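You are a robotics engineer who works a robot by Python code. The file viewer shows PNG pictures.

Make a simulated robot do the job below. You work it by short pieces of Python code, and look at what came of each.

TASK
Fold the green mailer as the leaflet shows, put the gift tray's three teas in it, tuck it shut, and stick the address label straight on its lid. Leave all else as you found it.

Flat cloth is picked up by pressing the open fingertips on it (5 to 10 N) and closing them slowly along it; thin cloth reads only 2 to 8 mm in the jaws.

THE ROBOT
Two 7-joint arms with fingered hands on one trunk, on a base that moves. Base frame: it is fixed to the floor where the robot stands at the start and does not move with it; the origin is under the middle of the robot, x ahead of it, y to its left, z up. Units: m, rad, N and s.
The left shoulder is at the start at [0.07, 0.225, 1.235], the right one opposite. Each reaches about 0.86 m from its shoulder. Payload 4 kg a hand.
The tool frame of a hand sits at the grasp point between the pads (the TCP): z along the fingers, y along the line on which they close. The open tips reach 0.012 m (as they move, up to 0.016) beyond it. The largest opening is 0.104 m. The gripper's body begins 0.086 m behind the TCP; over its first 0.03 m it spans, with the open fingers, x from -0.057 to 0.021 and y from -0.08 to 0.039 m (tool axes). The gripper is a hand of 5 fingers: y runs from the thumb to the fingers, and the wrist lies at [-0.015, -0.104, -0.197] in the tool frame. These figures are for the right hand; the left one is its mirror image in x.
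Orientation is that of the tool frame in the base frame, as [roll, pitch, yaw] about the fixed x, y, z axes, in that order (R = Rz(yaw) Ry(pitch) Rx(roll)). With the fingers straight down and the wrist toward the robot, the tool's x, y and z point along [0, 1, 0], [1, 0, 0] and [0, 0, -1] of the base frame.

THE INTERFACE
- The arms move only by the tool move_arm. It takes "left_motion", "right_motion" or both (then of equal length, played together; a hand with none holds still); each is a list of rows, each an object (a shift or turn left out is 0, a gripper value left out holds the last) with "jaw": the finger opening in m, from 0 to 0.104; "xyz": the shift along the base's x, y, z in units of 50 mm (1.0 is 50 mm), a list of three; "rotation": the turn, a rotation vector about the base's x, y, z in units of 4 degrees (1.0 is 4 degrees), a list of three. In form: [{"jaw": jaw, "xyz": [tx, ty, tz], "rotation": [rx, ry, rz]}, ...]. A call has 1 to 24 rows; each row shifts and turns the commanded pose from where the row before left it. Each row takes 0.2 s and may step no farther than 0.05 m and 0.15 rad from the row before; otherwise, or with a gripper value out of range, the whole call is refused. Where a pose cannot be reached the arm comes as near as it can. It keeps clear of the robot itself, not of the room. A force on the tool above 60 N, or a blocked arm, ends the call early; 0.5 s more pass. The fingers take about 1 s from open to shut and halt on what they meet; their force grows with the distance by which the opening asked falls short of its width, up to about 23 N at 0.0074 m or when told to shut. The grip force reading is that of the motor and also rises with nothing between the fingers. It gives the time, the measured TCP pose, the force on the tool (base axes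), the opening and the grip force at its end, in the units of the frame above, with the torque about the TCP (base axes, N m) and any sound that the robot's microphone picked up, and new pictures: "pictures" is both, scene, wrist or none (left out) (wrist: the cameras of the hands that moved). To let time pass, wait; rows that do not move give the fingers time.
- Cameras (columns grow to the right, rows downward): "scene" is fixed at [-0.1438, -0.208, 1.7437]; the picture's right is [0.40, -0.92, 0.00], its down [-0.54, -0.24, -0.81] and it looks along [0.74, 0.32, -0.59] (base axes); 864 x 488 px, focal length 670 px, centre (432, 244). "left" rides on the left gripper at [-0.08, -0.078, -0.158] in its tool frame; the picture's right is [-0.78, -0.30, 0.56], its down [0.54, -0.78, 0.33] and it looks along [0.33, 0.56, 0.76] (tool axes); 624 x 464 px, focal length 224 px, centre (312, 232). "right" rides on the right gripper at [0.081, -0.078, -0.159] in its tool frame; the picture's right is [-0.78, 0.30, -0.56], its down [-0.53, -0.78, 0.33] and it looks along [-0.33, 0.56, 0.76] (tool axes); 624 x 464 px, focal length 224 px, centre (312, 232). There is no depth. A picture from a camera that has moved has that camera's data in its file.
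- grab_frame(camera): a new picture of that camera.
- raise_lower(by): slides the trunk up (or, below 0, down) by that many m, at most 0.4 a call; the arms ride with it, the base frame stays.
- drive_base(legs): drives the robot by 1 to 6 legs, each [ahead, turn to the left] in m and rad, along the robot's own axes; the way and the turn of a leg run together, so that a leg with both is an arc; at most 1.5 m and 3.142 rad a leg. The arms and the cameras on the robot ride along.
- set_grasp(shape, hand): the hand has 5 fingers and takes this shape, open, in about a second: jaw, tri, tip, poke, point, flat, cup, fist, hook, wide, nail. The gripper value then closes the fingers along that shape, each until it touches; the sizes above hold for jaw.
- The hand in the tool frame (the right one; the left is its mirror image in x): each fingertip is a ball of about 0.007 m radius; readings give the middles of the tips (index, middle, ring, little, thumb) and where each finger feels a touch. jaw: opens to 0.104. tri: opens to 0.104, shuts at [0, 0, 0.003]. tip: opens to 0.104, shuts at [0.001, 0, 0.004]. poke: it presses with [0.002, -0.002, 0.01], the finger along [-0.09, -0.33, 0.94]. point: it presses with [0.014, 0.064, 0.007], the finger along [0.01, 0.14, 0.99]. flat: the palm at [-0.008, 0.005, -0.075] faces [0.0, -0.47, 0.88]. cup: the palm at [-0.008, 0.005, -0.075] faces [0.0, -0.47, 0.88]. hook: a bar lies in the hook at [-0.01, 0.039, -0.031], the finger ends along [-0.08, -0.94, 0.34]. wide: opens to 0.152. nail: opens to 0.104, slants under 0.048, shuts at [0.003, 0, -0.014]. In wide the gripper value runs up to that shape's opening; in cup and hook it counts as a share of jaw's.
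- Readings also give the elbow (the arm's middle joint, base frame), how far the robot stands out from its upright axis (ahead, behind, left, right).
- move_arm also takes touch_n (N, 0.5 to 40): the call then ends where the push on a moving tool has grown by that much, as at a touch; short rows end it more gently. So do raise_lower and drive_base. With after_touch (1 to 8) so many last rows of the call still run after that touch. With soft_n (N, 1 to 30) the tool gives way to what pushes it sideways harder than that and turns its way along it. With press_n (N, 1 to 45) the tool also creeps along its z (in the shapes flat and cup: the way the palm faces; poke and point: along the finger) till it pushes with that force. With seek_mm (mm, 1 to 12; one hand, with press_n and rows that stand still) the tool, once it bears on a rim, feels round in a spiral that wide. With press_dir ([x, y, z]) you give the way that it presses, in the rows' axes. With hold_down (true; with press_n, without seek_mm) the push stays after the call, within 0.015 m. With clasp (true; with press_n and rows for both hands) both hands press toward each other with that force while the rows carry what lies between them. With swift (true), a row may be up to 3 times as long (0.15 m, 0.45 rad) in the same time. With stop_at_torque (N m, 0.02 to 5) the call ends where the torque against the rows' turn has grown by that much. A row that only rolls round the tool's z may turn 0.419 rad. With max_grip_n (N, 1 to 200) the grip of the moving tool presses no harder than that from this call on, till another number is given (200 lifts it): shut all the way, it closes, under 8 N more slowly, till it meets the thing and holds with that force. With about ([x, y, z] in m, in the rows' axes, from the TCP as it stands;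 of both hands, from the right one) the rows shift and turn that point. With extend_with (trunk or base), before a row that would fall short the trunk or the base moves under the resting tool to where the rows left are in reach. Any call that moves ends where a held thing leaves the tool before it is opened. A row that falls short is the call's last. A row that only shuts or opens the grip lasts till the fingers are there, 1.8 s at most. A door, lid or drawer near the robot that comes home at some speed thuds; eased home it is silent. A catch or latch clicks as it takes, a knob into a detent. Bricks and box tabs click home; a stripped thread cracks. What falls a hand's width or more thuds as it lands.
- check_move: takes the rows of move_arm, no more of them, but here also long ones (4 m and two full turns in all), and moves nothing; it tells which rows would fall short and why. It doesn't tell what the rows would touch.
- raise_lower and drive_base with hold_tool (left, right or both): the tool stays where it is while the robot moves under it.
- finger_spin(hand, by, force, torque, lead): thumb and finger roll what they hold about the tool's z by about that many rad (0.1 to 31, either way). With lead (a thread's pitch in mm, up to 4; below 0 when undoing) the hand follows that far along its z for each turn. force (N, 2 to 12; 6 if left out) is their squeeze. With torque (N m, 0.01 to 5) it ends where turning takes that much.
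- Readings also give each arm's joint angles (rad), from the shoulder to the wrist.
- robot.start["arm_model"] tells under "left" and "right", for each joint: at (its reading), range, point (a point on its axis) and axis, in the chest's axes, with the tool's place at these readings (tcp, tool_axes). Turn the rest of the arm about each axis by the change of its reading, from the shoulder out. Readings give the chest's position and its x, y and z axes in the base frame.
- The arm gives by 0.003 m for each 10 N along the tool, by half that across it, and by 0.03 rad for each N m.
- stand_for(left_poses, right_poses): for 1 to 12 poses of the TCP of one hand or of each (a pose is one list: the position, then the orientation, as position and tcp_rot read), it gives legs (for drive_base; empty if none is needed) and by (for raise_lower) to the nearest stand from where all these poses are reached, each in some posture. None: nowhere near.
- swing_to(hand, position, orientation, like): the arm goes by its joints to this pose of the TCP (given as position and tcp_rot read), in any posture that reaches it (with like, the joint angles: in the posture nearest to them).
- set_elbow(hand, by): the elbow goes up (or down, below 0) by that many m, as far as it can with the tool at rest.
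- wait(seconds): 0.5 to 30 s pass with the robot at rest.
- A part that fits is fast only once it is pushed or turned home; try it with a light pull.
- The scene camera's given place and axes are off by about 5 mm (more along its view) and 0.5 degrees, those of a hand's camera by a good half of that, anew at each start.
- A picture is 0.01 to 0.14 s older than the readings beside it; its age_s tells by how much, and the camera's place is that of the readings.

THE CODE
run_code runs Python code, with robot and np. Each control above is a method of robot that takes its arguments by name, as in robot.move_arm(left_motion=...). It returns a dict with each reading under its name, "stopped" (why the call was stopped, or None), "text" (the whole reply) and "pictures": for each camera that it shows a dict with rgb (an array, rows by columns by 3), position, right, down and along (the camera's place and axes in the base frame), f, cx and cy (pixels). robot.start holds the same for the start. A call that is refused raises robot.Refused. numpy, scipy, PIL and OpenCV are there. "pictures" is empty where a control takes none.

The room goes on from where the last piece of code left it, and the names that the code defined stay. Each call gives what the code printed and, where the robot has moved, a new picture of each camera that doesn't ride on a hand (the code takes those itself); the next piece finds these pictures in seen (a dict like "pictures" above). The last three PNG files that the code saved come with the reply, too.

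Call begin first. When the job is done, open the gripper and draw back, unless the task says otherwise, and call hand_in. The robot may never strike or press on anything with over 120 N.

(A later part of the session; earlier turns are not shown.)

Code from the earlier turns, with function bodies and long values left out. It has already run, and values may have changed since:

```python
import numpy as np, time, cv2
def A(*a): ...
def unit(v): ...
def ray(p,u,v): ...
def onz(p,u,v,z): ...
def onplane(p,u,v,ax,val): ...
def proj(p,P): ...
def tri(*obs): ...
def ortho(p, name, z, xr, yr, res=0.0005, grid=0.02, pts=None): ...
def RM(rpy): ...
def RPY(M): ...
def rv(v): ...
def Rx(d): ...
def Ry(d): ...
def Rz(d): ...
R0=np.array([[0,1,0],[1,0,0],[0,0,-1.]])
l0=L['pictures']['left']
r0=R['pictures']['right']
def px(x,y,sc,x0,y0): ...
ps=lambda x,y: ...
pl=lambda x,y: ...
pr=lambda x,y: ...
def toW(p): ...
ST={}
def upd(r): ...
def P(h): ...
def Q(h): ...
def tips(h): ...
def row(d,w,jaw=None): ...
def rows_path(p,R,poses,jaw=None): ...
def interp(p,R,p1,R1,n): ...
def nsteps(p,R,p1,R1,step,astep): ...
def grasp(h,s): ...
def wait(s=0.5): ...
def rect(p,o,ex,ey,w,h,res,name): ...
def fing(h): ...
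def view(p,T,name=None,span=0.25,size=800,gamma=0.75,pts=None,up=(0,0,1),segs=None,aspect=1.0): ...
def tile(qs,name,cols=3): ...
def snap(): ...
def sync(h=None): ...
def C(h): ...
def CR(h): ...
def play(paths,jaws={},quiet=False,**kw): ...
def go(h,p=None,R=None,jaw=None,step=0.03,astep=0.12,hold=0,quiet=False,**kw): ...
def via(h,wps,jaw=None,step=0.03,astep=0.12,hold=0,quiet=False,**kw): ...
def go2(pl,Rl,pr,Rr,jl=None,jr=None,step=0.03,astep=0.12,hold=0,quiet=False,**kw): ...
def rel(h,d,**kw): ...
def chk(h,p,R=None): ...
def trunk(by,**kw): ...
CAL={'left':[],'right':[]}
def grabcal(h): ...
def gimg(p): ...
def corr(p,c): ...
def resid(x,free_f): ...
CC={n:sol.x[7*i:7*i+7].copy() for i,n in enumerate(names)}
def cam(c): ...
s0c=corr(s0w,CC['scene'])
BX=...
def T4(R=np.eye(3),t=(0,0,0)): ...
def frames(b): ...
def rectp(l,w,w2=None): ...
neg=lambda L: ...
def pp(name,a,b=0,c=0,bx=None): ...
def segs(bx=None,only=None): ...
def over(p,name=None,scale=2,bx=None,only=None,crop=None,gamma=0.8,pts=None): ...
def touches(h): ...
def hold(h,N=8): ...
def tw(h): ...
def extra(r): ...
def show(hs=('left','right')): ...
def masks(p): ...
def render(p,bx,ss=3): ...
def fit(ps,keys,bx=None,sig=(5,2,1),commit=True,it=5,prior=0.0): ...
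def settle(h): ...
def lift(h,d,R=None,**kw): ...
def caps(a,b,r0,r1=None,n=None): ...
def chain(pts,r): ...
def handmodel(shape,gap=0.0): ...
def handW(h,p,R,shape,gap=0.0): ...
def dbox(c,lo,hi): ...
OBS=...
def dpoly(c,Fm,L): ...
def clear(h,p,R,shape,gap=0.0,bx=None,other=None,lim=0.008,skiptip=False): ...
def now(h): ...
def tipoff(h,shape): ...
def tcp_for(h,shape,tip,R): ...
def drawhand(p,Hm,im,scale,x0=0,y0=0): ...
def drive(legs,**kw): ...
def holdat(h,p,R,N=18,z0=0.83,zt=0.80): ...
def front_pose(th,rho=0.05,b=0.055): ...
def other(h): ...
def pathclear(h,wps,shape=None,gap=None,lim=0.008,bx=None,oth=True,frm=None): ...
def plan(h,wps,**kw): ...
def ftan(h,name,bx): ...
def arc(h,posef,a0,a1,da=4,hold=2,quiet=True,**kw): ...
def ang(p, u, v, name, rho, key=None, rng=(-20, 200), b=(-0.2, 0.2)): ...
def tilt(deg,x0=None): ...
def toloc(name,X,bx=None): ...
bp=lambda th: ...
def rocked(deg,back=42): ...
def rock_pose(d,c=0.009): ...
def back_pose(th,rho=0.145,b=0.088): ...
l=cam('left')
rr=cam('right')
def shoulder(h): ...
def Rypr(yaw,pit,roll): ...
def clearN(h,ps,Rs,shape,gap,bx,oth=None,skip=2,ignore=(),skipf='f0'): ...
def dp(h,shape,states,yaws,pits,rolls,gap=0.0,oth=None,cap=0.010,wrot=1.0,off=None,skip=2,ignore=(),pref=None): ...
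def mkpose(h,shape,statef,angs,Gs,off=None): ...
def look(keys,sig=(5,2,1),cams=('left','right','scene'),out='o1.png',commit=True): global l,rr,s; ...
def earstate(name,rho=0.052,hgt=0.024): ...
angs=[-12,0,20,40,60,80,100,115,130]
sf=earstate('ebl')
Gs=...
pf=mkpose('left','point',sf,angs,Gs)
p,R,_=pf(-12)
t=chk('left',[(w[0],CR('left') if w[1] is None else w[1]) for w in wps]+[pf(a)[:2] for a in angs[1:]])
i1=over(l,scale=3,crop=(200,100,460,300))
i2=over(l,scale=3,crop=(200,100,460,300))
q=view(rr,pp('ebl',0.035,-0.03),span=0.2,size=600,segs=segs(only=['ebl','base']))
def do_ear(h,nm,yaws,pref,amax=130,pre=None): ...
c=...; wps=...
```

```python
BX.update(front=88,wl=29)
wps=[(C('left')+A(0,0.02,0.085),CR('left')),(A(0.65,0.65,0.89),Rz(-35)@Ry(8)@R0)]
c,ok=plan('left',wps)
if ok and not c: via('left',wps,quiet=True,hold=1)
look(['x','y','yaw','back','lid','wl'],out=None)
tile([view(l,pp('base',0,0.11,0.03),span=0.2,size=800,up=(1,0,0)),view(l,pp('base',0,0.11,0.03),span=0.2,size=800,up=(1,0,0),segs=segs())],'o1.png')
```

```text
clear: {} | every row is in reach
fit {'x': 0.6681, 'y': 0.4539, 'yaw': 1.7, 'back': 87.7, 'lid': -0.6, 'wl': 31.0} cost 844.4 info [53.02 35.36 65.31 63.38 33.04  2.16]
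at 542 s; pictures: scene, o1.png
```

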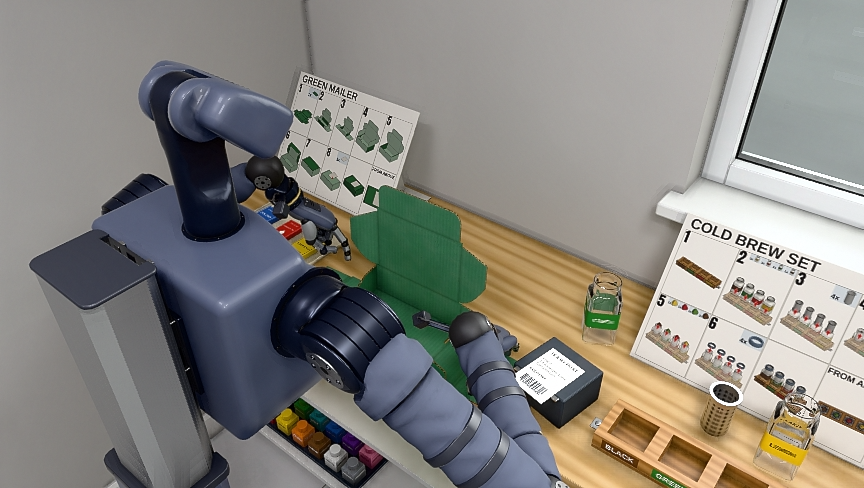

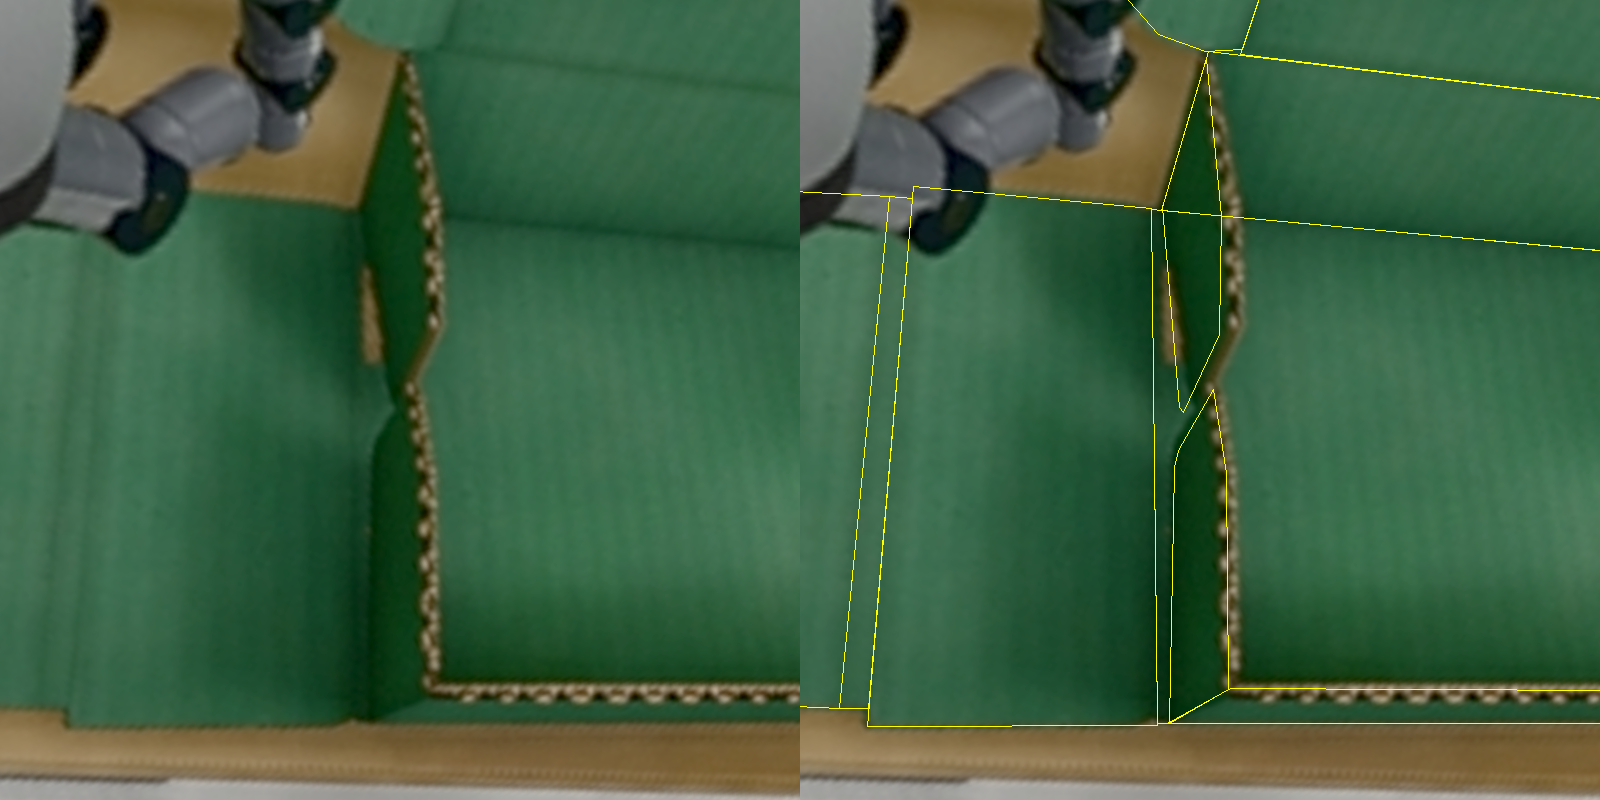

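```python
BX['ebl']=97
RLs=Rz(-12)@R0; pl_=pp('base',0.0,0.218,0.012)
wps=[(pl_+A(0,0,0.1),RLs)]; c,ok=plan('left',wps)
via('left',wps,quiet=True); grasp('left','jaw')
print(clear('left',pl_,RLs,'jaw',0.1))
holdat('left',pl_,RLs,20,z0=0.82)
lift('right',(0,0,0.12))
go('right',A(0.68,0.13,0.95),Rz(20)@R0,quiet=True,hold=1); grasp('right','point'); d1=cam('right')
go('right',A(0.66,0.06,0.92),Rz(60)@Ry(-25)@R0,quiet=True,hold=2); wait(0.5); d2=cam('right')
T=A(0.71,0.115,0.83)
q1=view(d1,T,span=0.24,size=750); q2=view(d2,T,span=0.24,size=750); q3=view(s0c,T,span=0.24,size=750); q4=view(corr(CAL['left'][1],CC['left']),T,span=0.24,size=750)
q3=view(corr(toW(seen['scene']),CC['scene']) if False else s0c,T,span=0.24,size=750); q3=view(corr(toW(l0),CC['left']),T,span=0.24,size=750); q4=view(corr(toW(r0),CC['right']),T,span=0.24,size=750)
tile([q1,q2,q3,q4],'o1.png',2)
```

```text
clear: {'f0/wl': (7, 0)} | every row is in reach
{'f1/table': 2, 'f0/ml': 5, 'f1/il': 0}
L p [0.6616 0.6713 0.7947] rv [  0.5  -0.  -11.9] F [ 0.1 -0.2  0.1] gap 0.0974 g 0.0 
    stopped in row 6 (left hand): the force on the tool changed by as much as was asked 
L p [0.6635 0.6712 0.7928] rv [  0.5  -2.3 -11.8] F [-4.6  2.  21. ] gap 0.1029 g 0.1 {'mid': [0.725, 0.6663, 0.7837], 'thumb': [0.6055, 0.6834, 0.7836]}
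  !! off by [-0.0001 -0.0013 -0.0132] 1.6801427584867832
at 568 s; pictures: scene, o1.png
```

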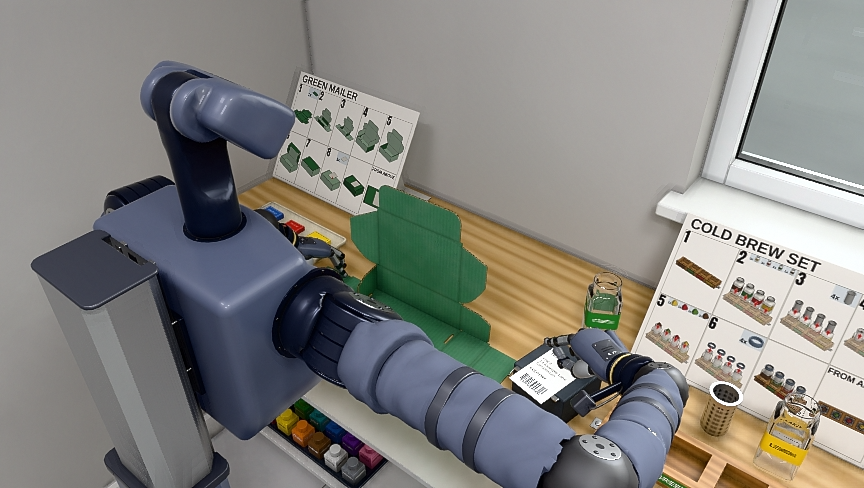

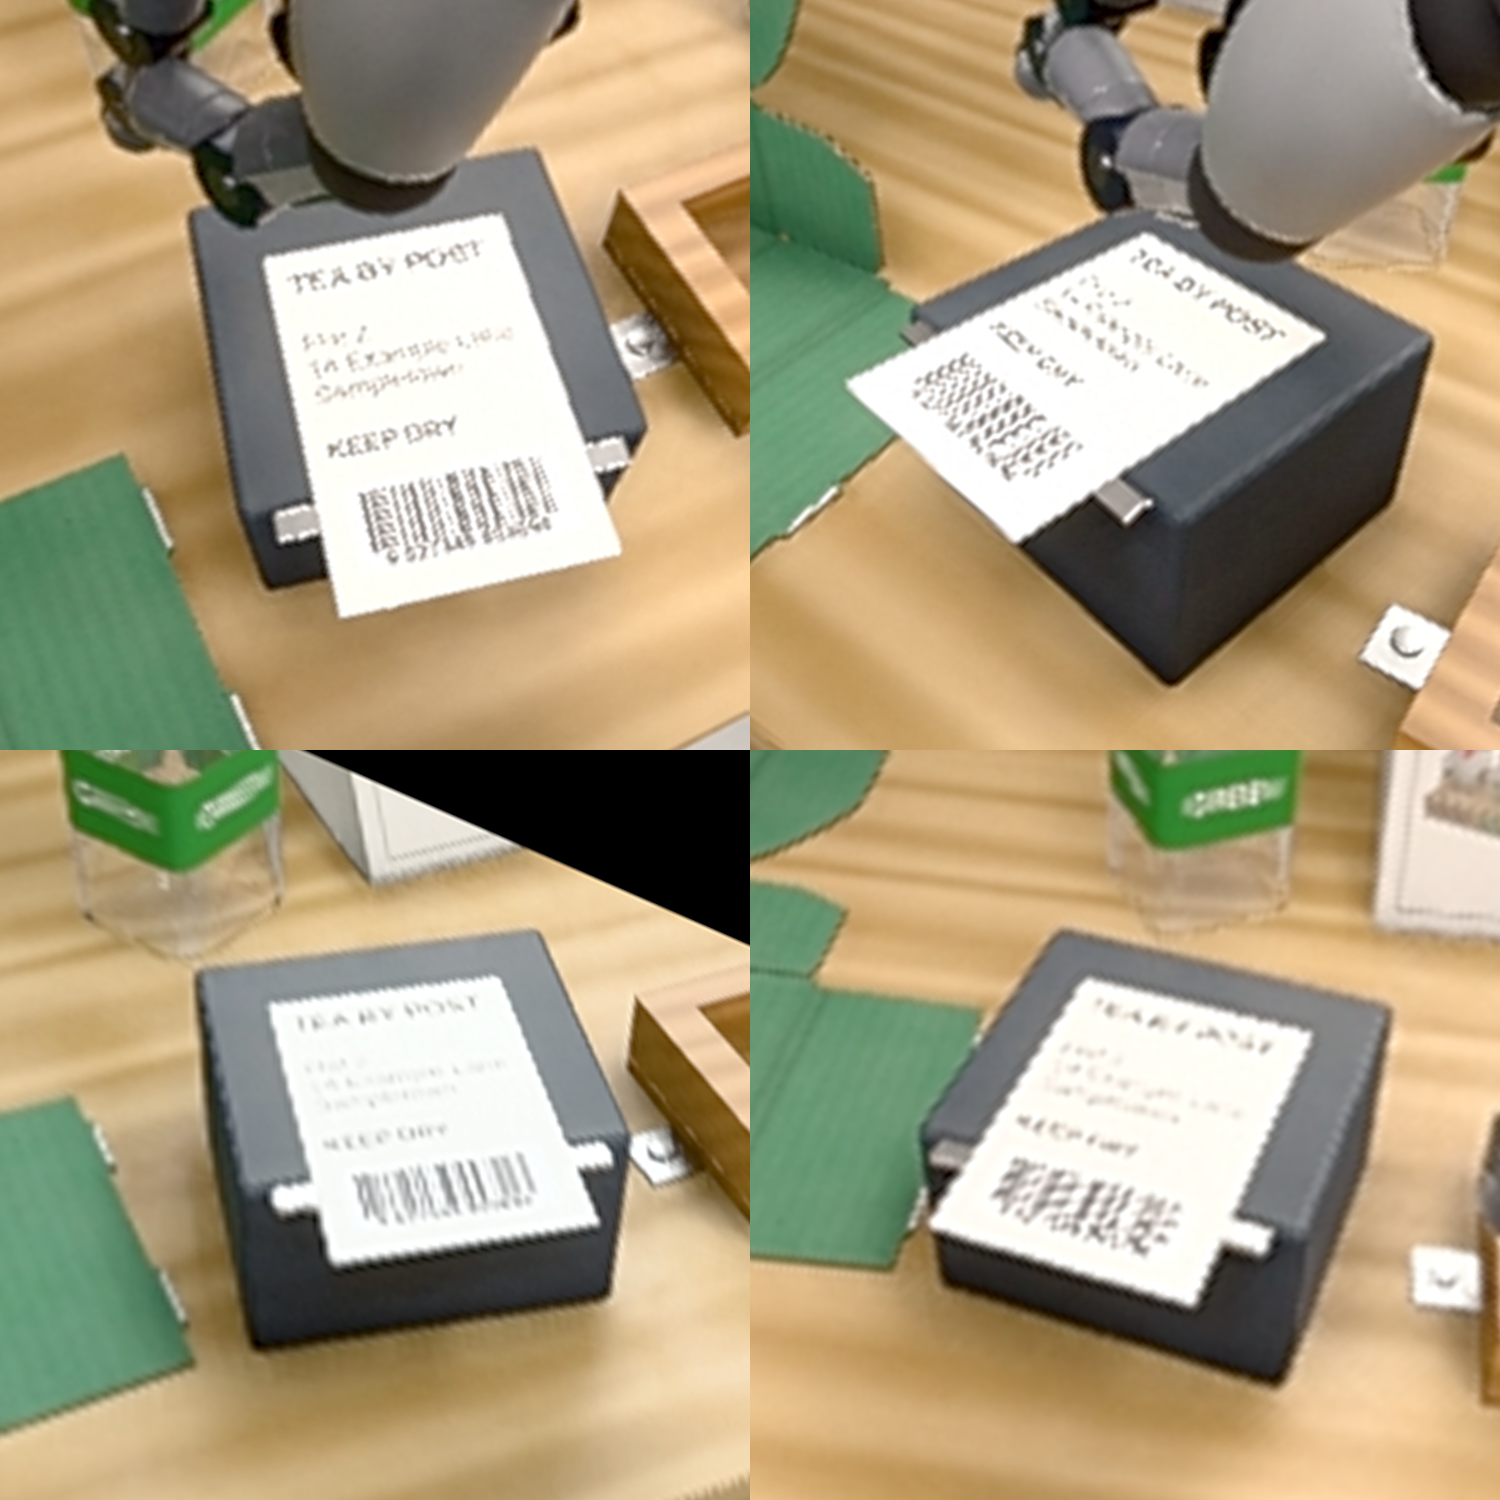

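```python
LB={}
for n,o in dict(fl=[(340,617),(846,381),(332,1270),(929,1228)],fr=[(621,553),(1018,543),(601,1223),(1196,1305)],bl=[(264,257),(1146,234),(269,1002),(1082,980)],br=[(502,214),(1325,337),(496,977),(1311,1031)],
   Dbr=[(537,148),(1432,335),(537,931),(1391,1007)],Dfr=[(646,425),(1182,522),(628,1133),(1311,1230)],Dfl=[(241,500),(912,310),(226,1184),(922,1135)]).items():
    ob=[(q,x%750,y%750) for q,(x,y) in zip((q1,q2,q3,q4),o)]; X,e=tri(*ob); LB[n]=X; print(n,X,np.abs(e).max(), tri(*ob[:2])[0])
```

```text
fl [0.6381 0.1593 0.8541] 5.1 [0.638  0.1589 0.8559]
fr [0.622  0.0835 0.8545] 2.5 [0.6221 0.0839 0.8543]
bl [0.7498 0.1346 0.8559] 3.6 [0.7498 0.1343 0.8555]
br [0.7339 0.0599 0.8555] 3.6 [0.7328 0.0596 0.8558]
Dbr [0.7538 0.0349 0.8534] 2.3 [0.7531 0.0349 0.8544]
Dfr [0.6521 0.0563 0.8533] 7.2 [0.6513 0.0568 0.8526]
Dfl [0.6794 0.1725 0.8507] 10.5 [0.6776 0.1709 0.8529]
at 568 s; pictures: none, as the robot has not moved
```

```python
OBS['disp']=((0.622,0.035,0.78),(0.78,0.174,0.857))
look(['x','y','yaw','back','lid'],out=None)
ok=do_ear('right','ebr',range(20,140,10),(70,-10,0),amax=127,pre=[(A(0.68,0.15,0.93),Rz(60)@Ry(-15)@R0)])
look(None)
```

```text
fit {'x': 0.6672, 'y': 0.4537, 'yaw': 1.7, 'back': 87.3, 'lid': 0.4} cost 684.3 info [38.92 17.99 45.66 47.32 25.12]
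dp [((80, 0, 20), 11), ((90, 0, 20), 3), ((90, -10, 20), 5), ((90, -10, 20), 6), ((80, -10, 20), 6), ((70, -10, 20), 6), ((60, -10, 20), 6), ((50, -10, 20), 6), ((50, -10, 20), 5)]
clear: {} | every row is in reach
every row is in reach
R p [0.709  0.247  0.7914] rv [23.7  5.7 81. ] F [ 0.9 -0.7  0.2] gap 0.0959 g 0.1 {'idx': [0.7011, 0.3164, 0.8054]}
R p [0.6708 0.3102 0.7925] rv [23.2 -0.3 51.3] F [-0.1 -0.9 -1.2] gap 0.0 g 0.2 {'idx': [0.7058, 0.3702, 0.8032]}
at 595 s; pictures: scene, o1.png
```

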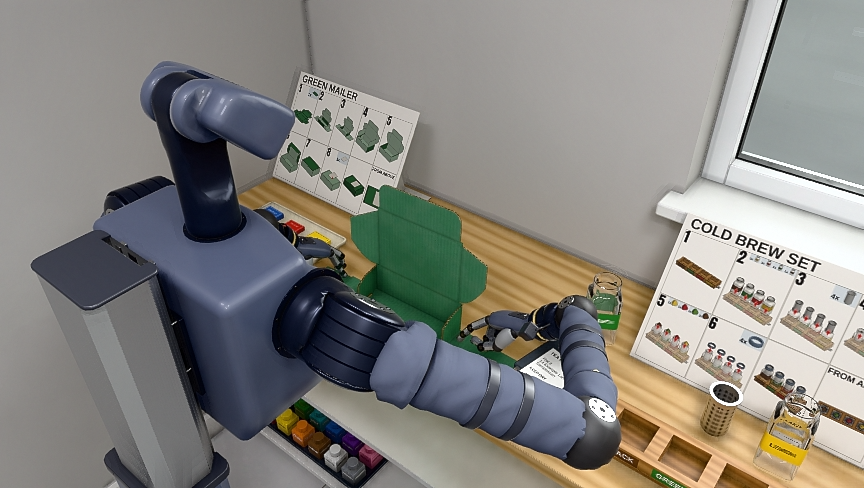

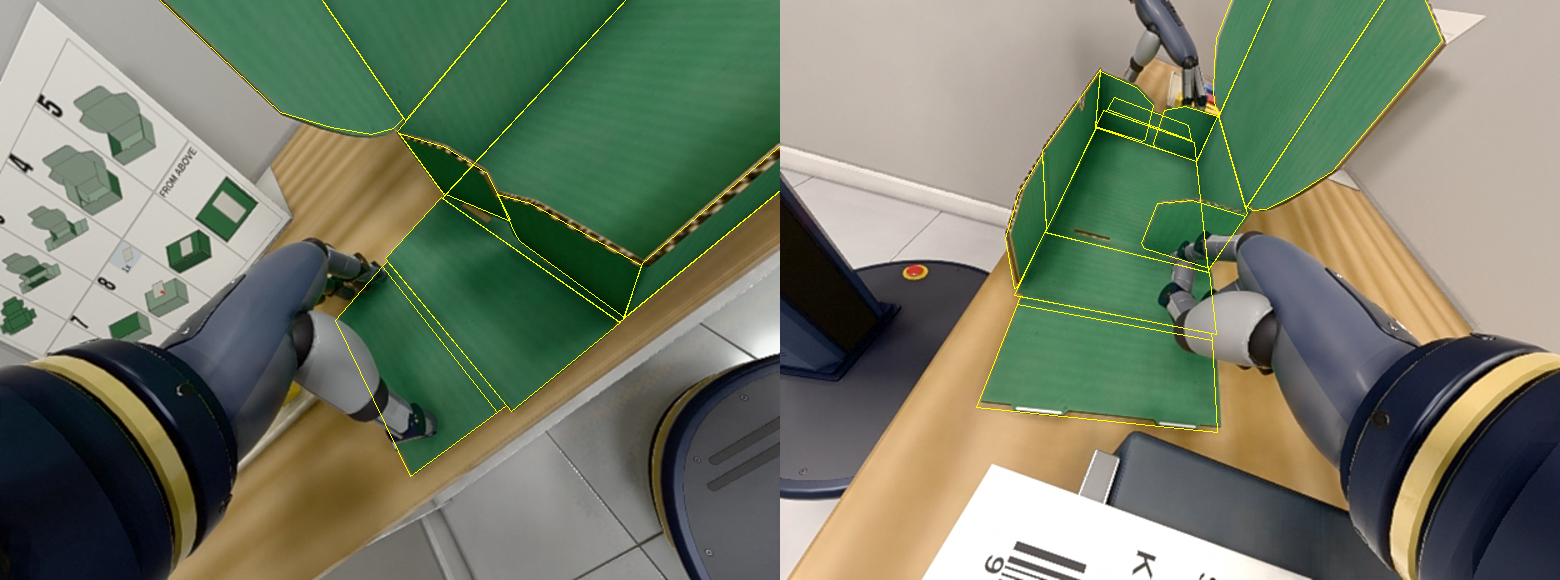

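```python
ok=do_ear('right','efr',range(20,140,10),(70,-15,0),amax=131)
if ok:
    wps=[(C('right')+A(0,-0.01,0.085),CR('right')),(A(0.65,0.255,0.90),Rz(35)@Ry(8)@R0)]
    c,ok=plan('right',wps)
    if ok and not c: via('right',wps,quiet=True,hold=1)
look(['x','y','yaw','back','lid'],out=None)
tile([view(rr,pp('base',0,-0.11,0.03),span=0.2,size=800,up=(1,0,0)),view(rr,pp('base',0,-0.11,0.03),span=0.2,size=800,up=(1,0,0),segs=segs())],'o1.png')
```

```text
dp [((60, -30, -20), 18), ((60, -30, -20), 7), ((60, -30, -20), 9), ((60, -30, -20), 9), ((60, -30, -20), 8), ((60, -20, 0), 7), ((60, -10, 20), 7), ((60, -10, 20), 6), ((60, -10, 20), 6)]
clear: {} | every row is in reach
every row is in reach
R p [0.6196 0.2498 0.7789] rv [ -2.2 -36.7  53. ] F [-1.1 -0.5 -0.6] gap 0.0961 g 0.1 {'idx': [0.6377, 0.3141, 0.8034]}
R p [0.6209 0.3072 0.7922] rv [23.7  1.4 60.9] F [ 1.5 -0.4  0.5] gap 0.0 g 0.1 {'idx': [0.6379, 0.3756, 0.8065]}
clear: {} | every row is in reach
fit {'x': 0.668, 'y': 0.4536, 'yaw': 2.2, 'back': 86.1, 'lid': 2.4} cost 839.0 info [52.28 24.14 49.9  56.25 30.02]
at 624 s; pictures: scene, o1.png
```

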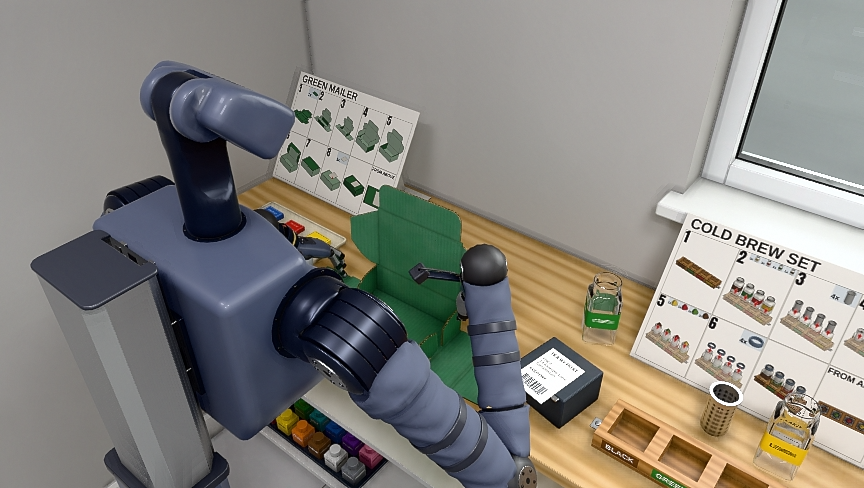

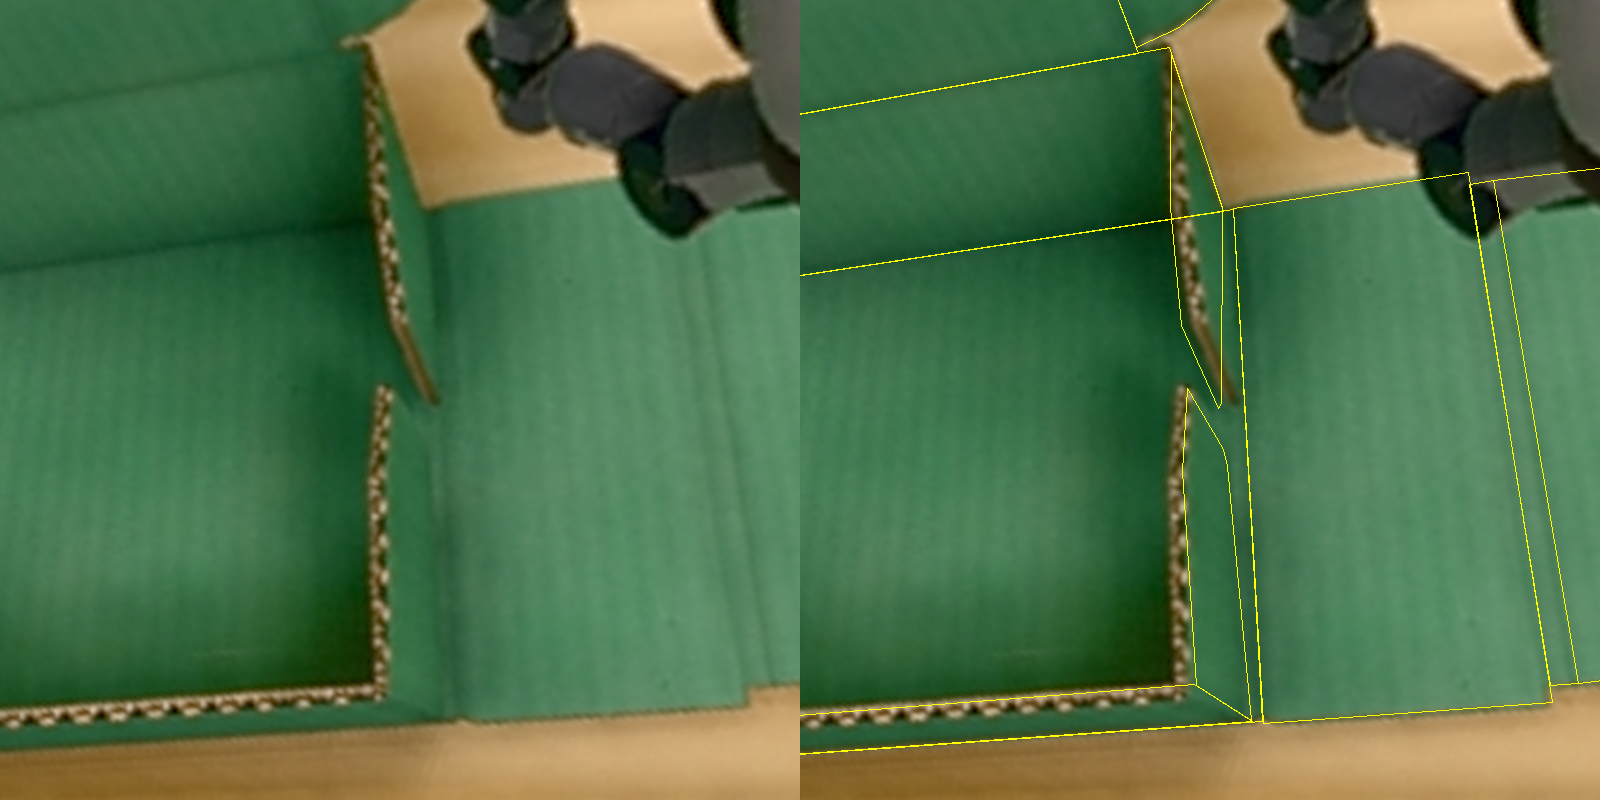

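```python
BX.update(efr=89,ebr=87,front=87)
angs2=[72,87,100,115,136]
sf=earstate('ebr'); Gs=dp('right','point',[sf(a) for a in angs2],range(20,140,10),(-20,-10,0,10),(-20,0,20),oth=now('left'),pref=(70,-10,0))
pf=mkpose('right','point',sf,angs2,Gs); p,R,_=pf(72)
wps=[(p+A(0,-0.005,0.08),R),(p,R)]; c,ok=plan('right',wps)
if ok and all(v[0]>2 for v in c.values()):
    via('right',wps,step=0.02,quiet=True); settle('right'); arc('right',pf,72,135,da=4); show('right'); arc('right',pf,135,75,da=6)
    via('right',[(C('right')+A(0,-0.01,0.085),None),(A(0.65,0.255,0.90),Rz(35)@Ry(8)@R0)],quiet=True,hold=1)
    BX['ebr']=93
    look(['x','y','yaw','back','lid'],out=None)
    tile([view(rr,pp('base',0,-0.11,0.03),span=0.2,size=600,up=(1,0,0)),view(rr,pp('base',0,-0.11,0.03),span=0.2,size=600,up=(1,0,0),segs=segs())],'o1.png')
```

```text
dp [((80, -10, -20), 17), ((80, -20, -20), 5), ((80, -20, -20), 7), ((80, -20, -20), 8), ((80, -20, -20), 6)]
clear: {} | every row is in reach
R p [0.7064 0.3112 0.7916] rv [ -2.1 -30.3  74.8] F [-0.7 -0.8 -0.4] gap 0.0 g 0.1 {'idx': [0.7115, 0.3787, 0.8078]}
fit {'x': 0.6681, 'y': 0.4532, 'yaw': 1.9, 'back': 86.0, 'lid': 2.4} cost 815.9 info [48.18 27.78 51.47 53.22 30.04]
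at 643 s; pictures: scene, o1.png
```

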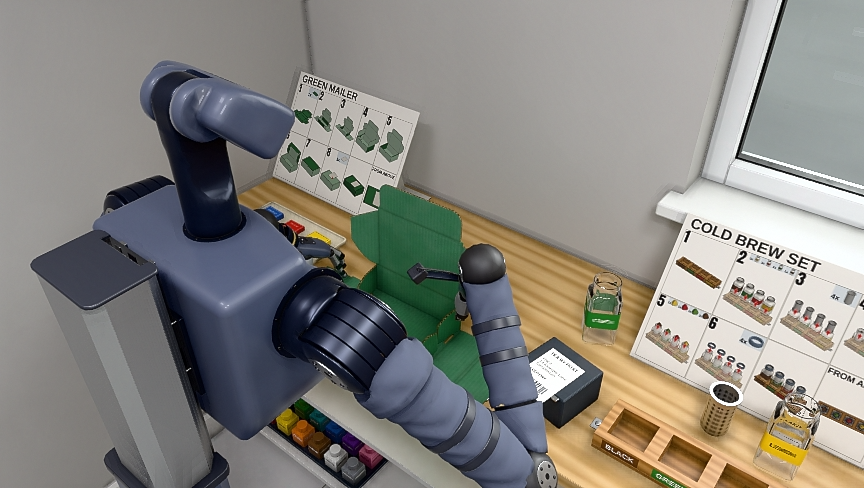

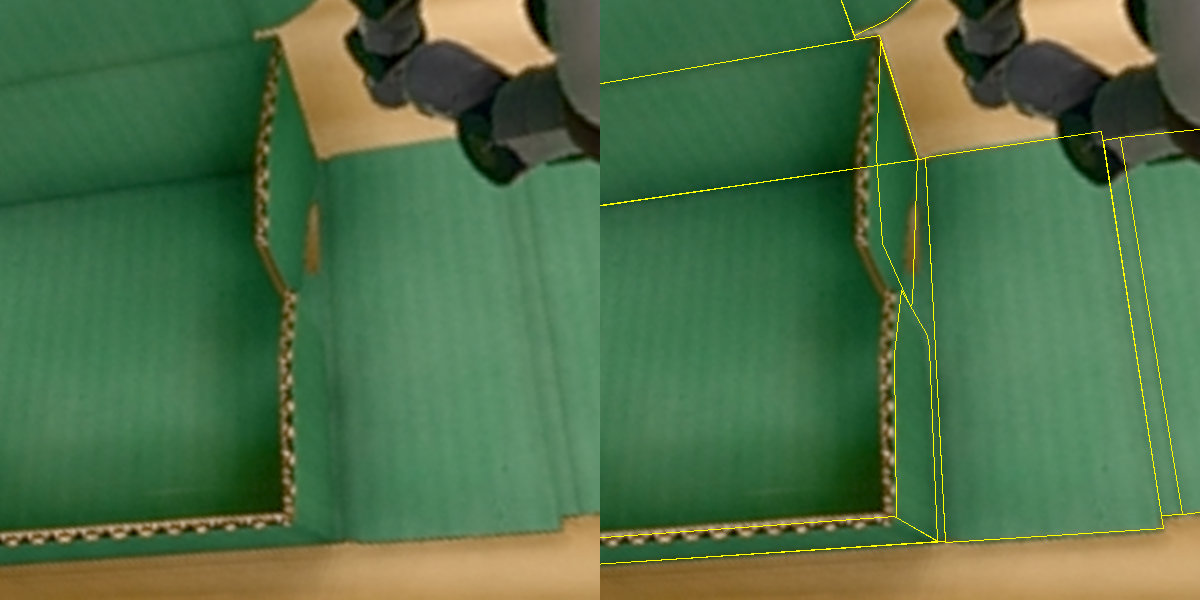

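```python
BX.update(ebr=99)
ph=pp('base',0.0,-0.218,0.012); RRs=Rz(14)@R0
go('right',ph+A(0,0,0.11),RRs,quiet=True); grasp('right','jaw')
holdat('right',ph,RRs,20,z0=0.82)
lift('left',(0,0.02,0.11))
look(['x','y','yaw','back','lid','wl'],out=None)
def wing_pose(a,w=0.028,v=0.105,twist=0):
    bx={**BX,'wl':a}; t=pp('wl',w,-v,0,bx); R=Rz(BX['yaw']+a+twist)@R0
    return t+A(0,0,0.003),R,bx
p,R,_=wing_pose(BX['wl'])
wps=[(A(0.69,0.68,1.02),R0),(p+A(0,0.01,0.06),R),(p,R)]
c,ok=plan('left',wps,gap=0.04); print(p,chk('left',wps+[wing_pose(-20,twist=-20)[:2]]),clear('left',*wing_pose(-20,twist=-20)[:2],'jaw',0.003,bx={**BX,'wl':-20}))
```

```text
R p [0.6735 0.2361 0.7933] rv [-0.3 -0.1 13.7] F [ 0.1 -0.7  0.3] gap 0.0961 g 0.0 
    stopped in row 6 (right hand): the force on the tool changed by as much as was asked 
R p [0.6749 0.2372 0.792 ] rv [-0.2 -2.1 13.7] F [-6.5 -2.1 21.6] gap 0.0945 g 0.0 {'mid': [0.7354, 0.2431, 0.7823], 'thumb': [0.6136, 0.2225, 0.7829]}
  !! off by [-0.0022  0.0021 -0.0106] 1.3857995152873677
fit {'x': 0.6697, 'y': 0.4548, 'yaw': 2.1, 'back': 86.3, 'lid': 1.5, 'wl': 32.0} cost 802.8 info [53.72 30.81 64.86 49.91 25.38  4.22]
clear: {} | every row is in reach
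[0.7331 0.5865 0.9574] every row is in reach {'palm/tuck': 5, 'f0/wl': -1}
at 663 s; pictures: scene
```

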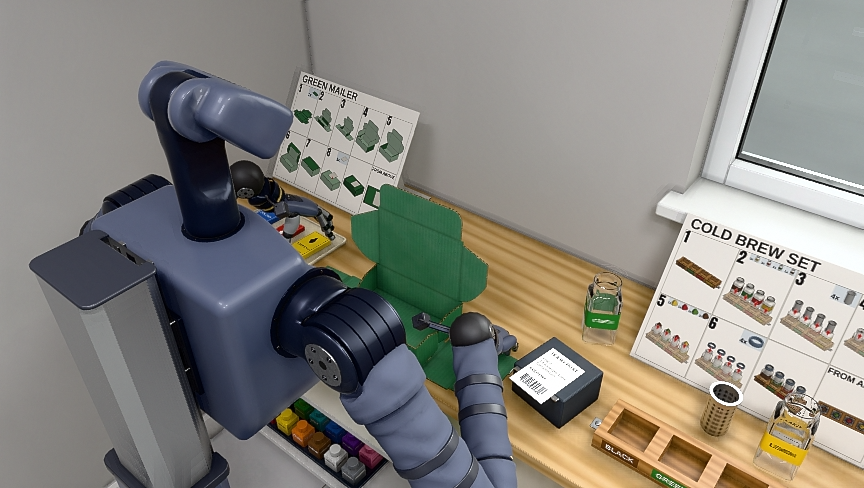

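```python
wp=lambda a,tw_=0: wing_pose(a,w=0.033,v=0.103,twist=tw_)
p,R,_=wp(BX['wl'])
via('left',[(A(0.69,0.68,1.02),R0),(p+A(0,0.01,0.06),R)],jaw=0.04,quiet=True,hold=1); settle('left')
go('left',p,R,step=0.015,hold=1)
look(None,out=None); i0=over(l,scale=1.25)
go('left',jaw=0.0,hold=5,max_grip_n=200); print(ST['left']['tips'])
arc('left',lambda a:wp(a,(a-32)*0.3),32,0,da=3); show('left'); print(ST['left']['M'])
BX['wl']=5; look(['back','lid','wl'],out=None)
tile([i0,over(l,scale=1.25)],'o1.png')
```

```text
L p [0.7315 0.5908 0.9556] rv [ 0.2 -0.  34.3] F [-0.3  0.2 -0.3] gap 0.0414 g 0.2 
L p [0.7312 0.5924 0.9559] rv [ 0.3  0.2 34.5] F [-0.6  3.1  1.3] gap 0.0012 g 23.1 {'idx': [0.736, 0.5824, 0.954], 'mid': [0.7263, 0.597, 0.9517], 'ring': [0.7171, 0.6112, 0.9579], 'thumb': [0.7297, 0.5883, 0.9544]}
[[-0.0121  0.0028  0.0014]
 [ 0.006   0.0035  0.0047]
 [ 0.0266  0.0043 -0.0023]
 [ 0.0417  0.0018 -0.0139]
 [-0.0035 -0.0089  0.0019]]
L p [0.7499 0.5969 0.9527] rv [-0.2 -0.  -7. ] F [-0.  -1.   1.1] gap 0.0 g 22.2 {'idx': [0.7521, 0.5929, 0.9493], 'mid': [0.748, 0.6048, 0.9491], 'thumb': [0.7469, 0.5975, 0.951]}
[-0.0194 -0.005   0.02  ]
fit {'back': 84.7, 'lid': 0.0, 'wl': 15.7} cost 856.4 info [140.59  76.89   1.47]
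at 683 s; pictures: scene, o1.png
```

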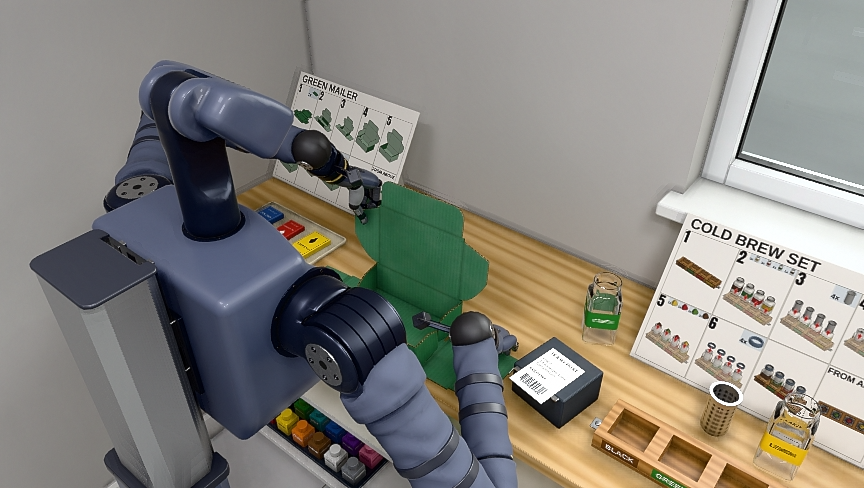

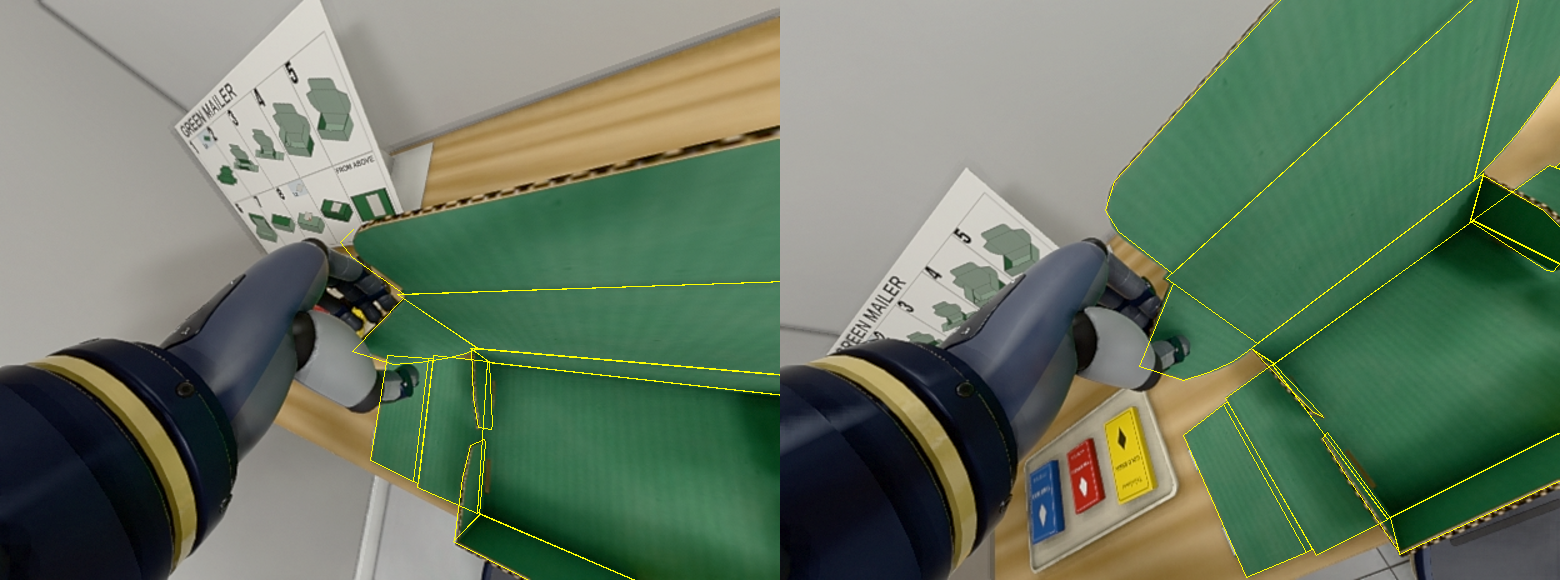

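```python
def wp2(u):
    a=np.interp(u,[0,1],[5,-18]); p,R,bx=wp(a,np.interp(u,[0,1],[-14,-37])); return p,Rx(-15*u)@R,bx
print(clear('left',*wp2(1)[:2],'jaw',0.003,bx=wp2(1)[2]),chk('left',[wp2(u)[:2] for u in (0.3,0.6,1)]))
arc('left',wp2,0,1,da=0.06); show('left'); print(ST['left']['M'],ST['left']['tips'])
BX['wl']=-10; look(['back','lid','wl'],out=None); i0=over(l,scale=1.25)
go('left',jaw=0.05,hold=4); rel('left',(0,0.01,0.05),step=0.02,quiet=True); go('left',A(0.68,0.68,1.0),Rz(-20)@R0,quiet=True,hold=1)
BX['wl']=5; look(['back','lid','wl'],out=None)
tile([i0,over(l,scale=1.25)],'o1.png')
```

```text
{'f0/wl': -3} every row is in reach
L p [0.7668 0.5952 0.9522] rv [-13.4  -7.3 -52.2] F [ 0.4 -1.5  0.3] gap 0.0 g 23.4 {'idx': [0.7635, 0.5859, 0.9509], 'mid': [0.7717, 0.602, 0.9483], 'thumb': [0.765, 0.5971, 0.9489]}
[0.0606 0.0053 0.13  ] [[-0.0049  0.0077  0.0035]
 [ 0.0106  0.0004  0.0035]
 [ 0.0277 -0.0002 -0.0012]
 [ 0.0417  0.0018 -0.0139]
 [-0.0019 -0.0067  0.0016]]
fit {'back': 83.7, 'lid': 1.6, 'wl': -18.2} cost 1029.3 info [106.67  63.5    0.98]
L p [0.7667 0.5951 0.9521] rv [-13.5  -7.4 -52.3] F [-1.5  0.4 -0.7] gap 0.0498 g 0.1 
fit {'back': 82.8, 'lid': 1.0, 'wl': -8.8} cost 760.2 info [71.06 37.16  0.91]
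at 701 s; pictures: scene, o1.png
```

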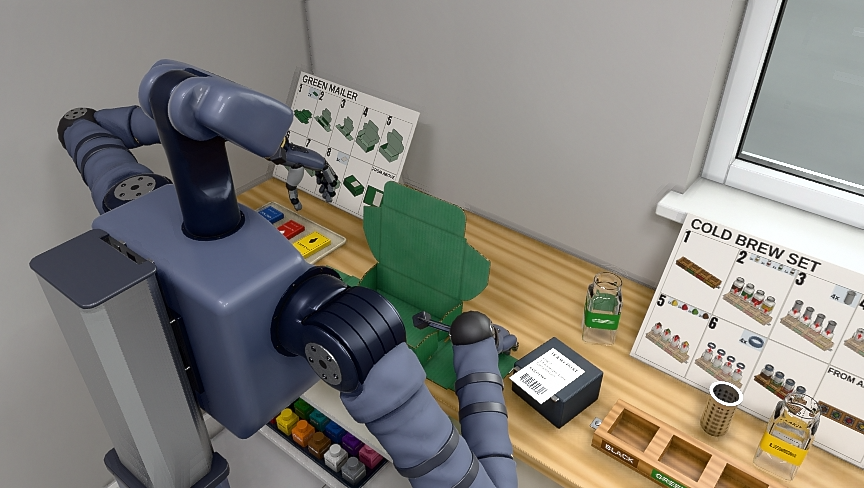

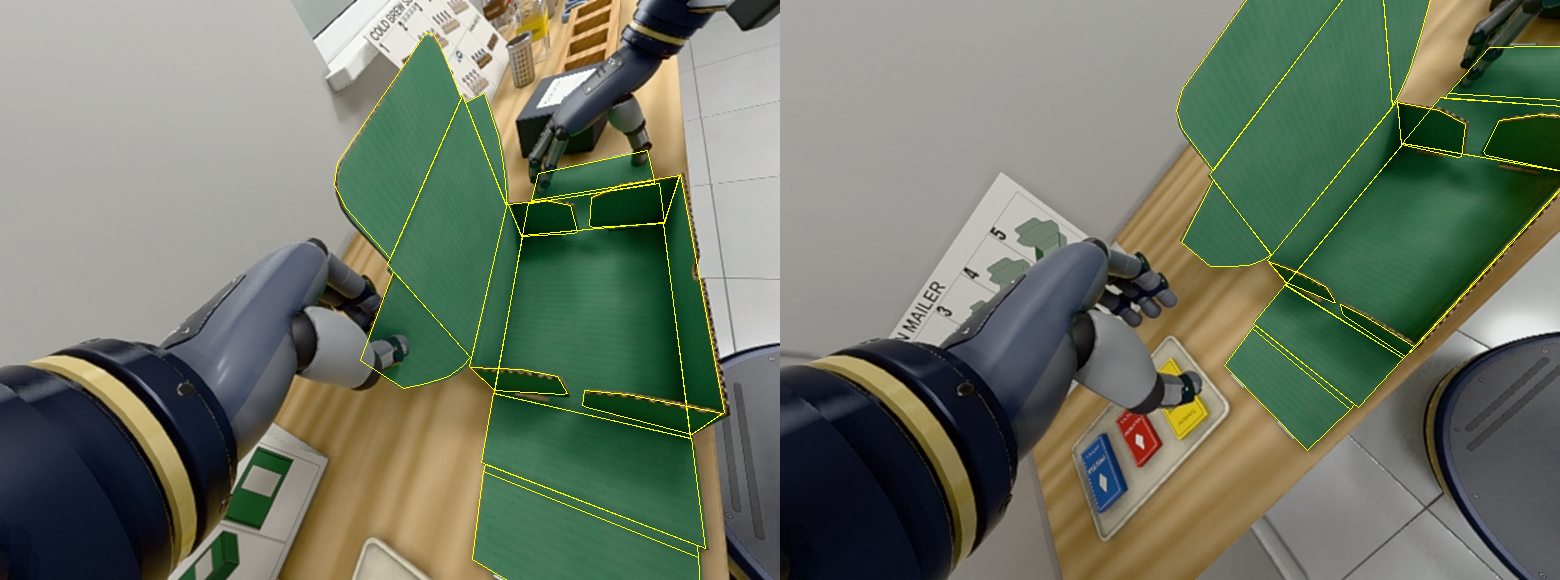

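```python
lift('right',(0,0,0.12))
drive([[-0.125,0]]); show()
RLh=Rz(-88)@Ry(-1)@R0
p=pp('base',-0.025,0.03,0.022)
wps=[(A(0.60,0.56,0.96),Rz(-60)@R0),(p+A(0,0,0.09),RLh),(p,RLh)]
c,ok=plan('left',wps,gap=0.04)
if ok and not c:
    via('left',wps,jaw=0.04,quiet=True); settle('left'); show('left')
    print(clear('left',p+A(-0.025,0,0),RLh,'jaw',0.04,lim=0.02))
```

```text
!! off by [-0.0036 -0.0033 -0.0102] 1.5618126209453536
robot [0.1323 0.4377] -0.3 None
L p [0.5589 0.6804 0.9967] rv [  0.2   0.2 -19.7] F [-0.5  0.1  0.5] gap 0.0498 g 0.1 
R p [0.55   0.2371 0.9014] rv [-0.3  0.2 13.5] F [-0.   0.5 -0.1] gap 0.0956 g 0.0 
clear: {} | every row is in reach
L p [0.6447 0.4851 0.8038] rv [ -0.7  -1.1 -88.1] F [ 1.   0.4 -0.7] gap 0.0394 g 0.2 
{'f1/table': 12, 'f1/base': 10, 'f0/front': 11}
at 715 s; pictures: scene
```

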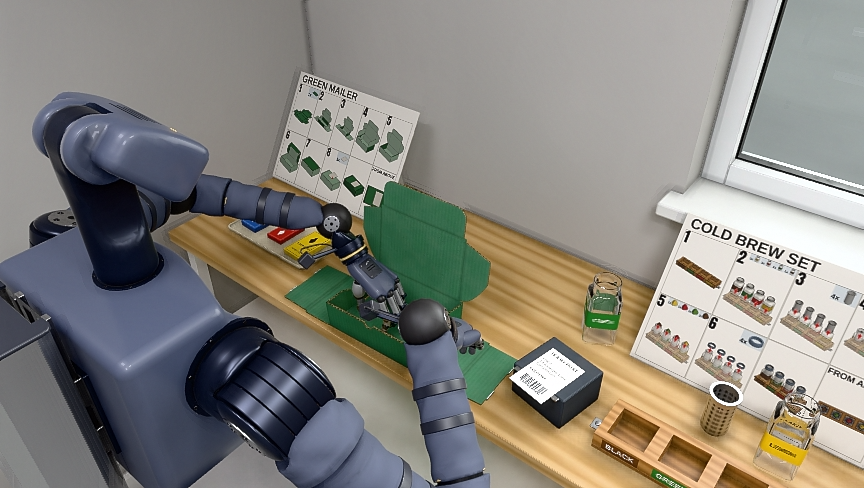

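```python
rel('left',(-0.085,0,0),step=0.006,hold=1)
rel('left',(0.03,0,0),step=0.01,hold=1,quiet=True)
BX['x']-=0.055; look(['x','y','yaw','back','lid'],sig=(8,4,2,1))
```

```text
L p [0.5592 0.4826 0.8026] rv [ -0.7  -1.1 -88.1] F [0.1 0.3 0.1] gap 0.0377 g 0.1 {'idx': [0.5469, 0.4481, 0.8134]}
fit {'x': 0.6227, 'y': 0.4576, 'yaw': 1.9, 'back': 85.4, 'lid': -2.5} cost 1627.7 info [34.54 14.93 36.68 61.57 28.25]
at 724 s; pictures: scene, o1.png
```

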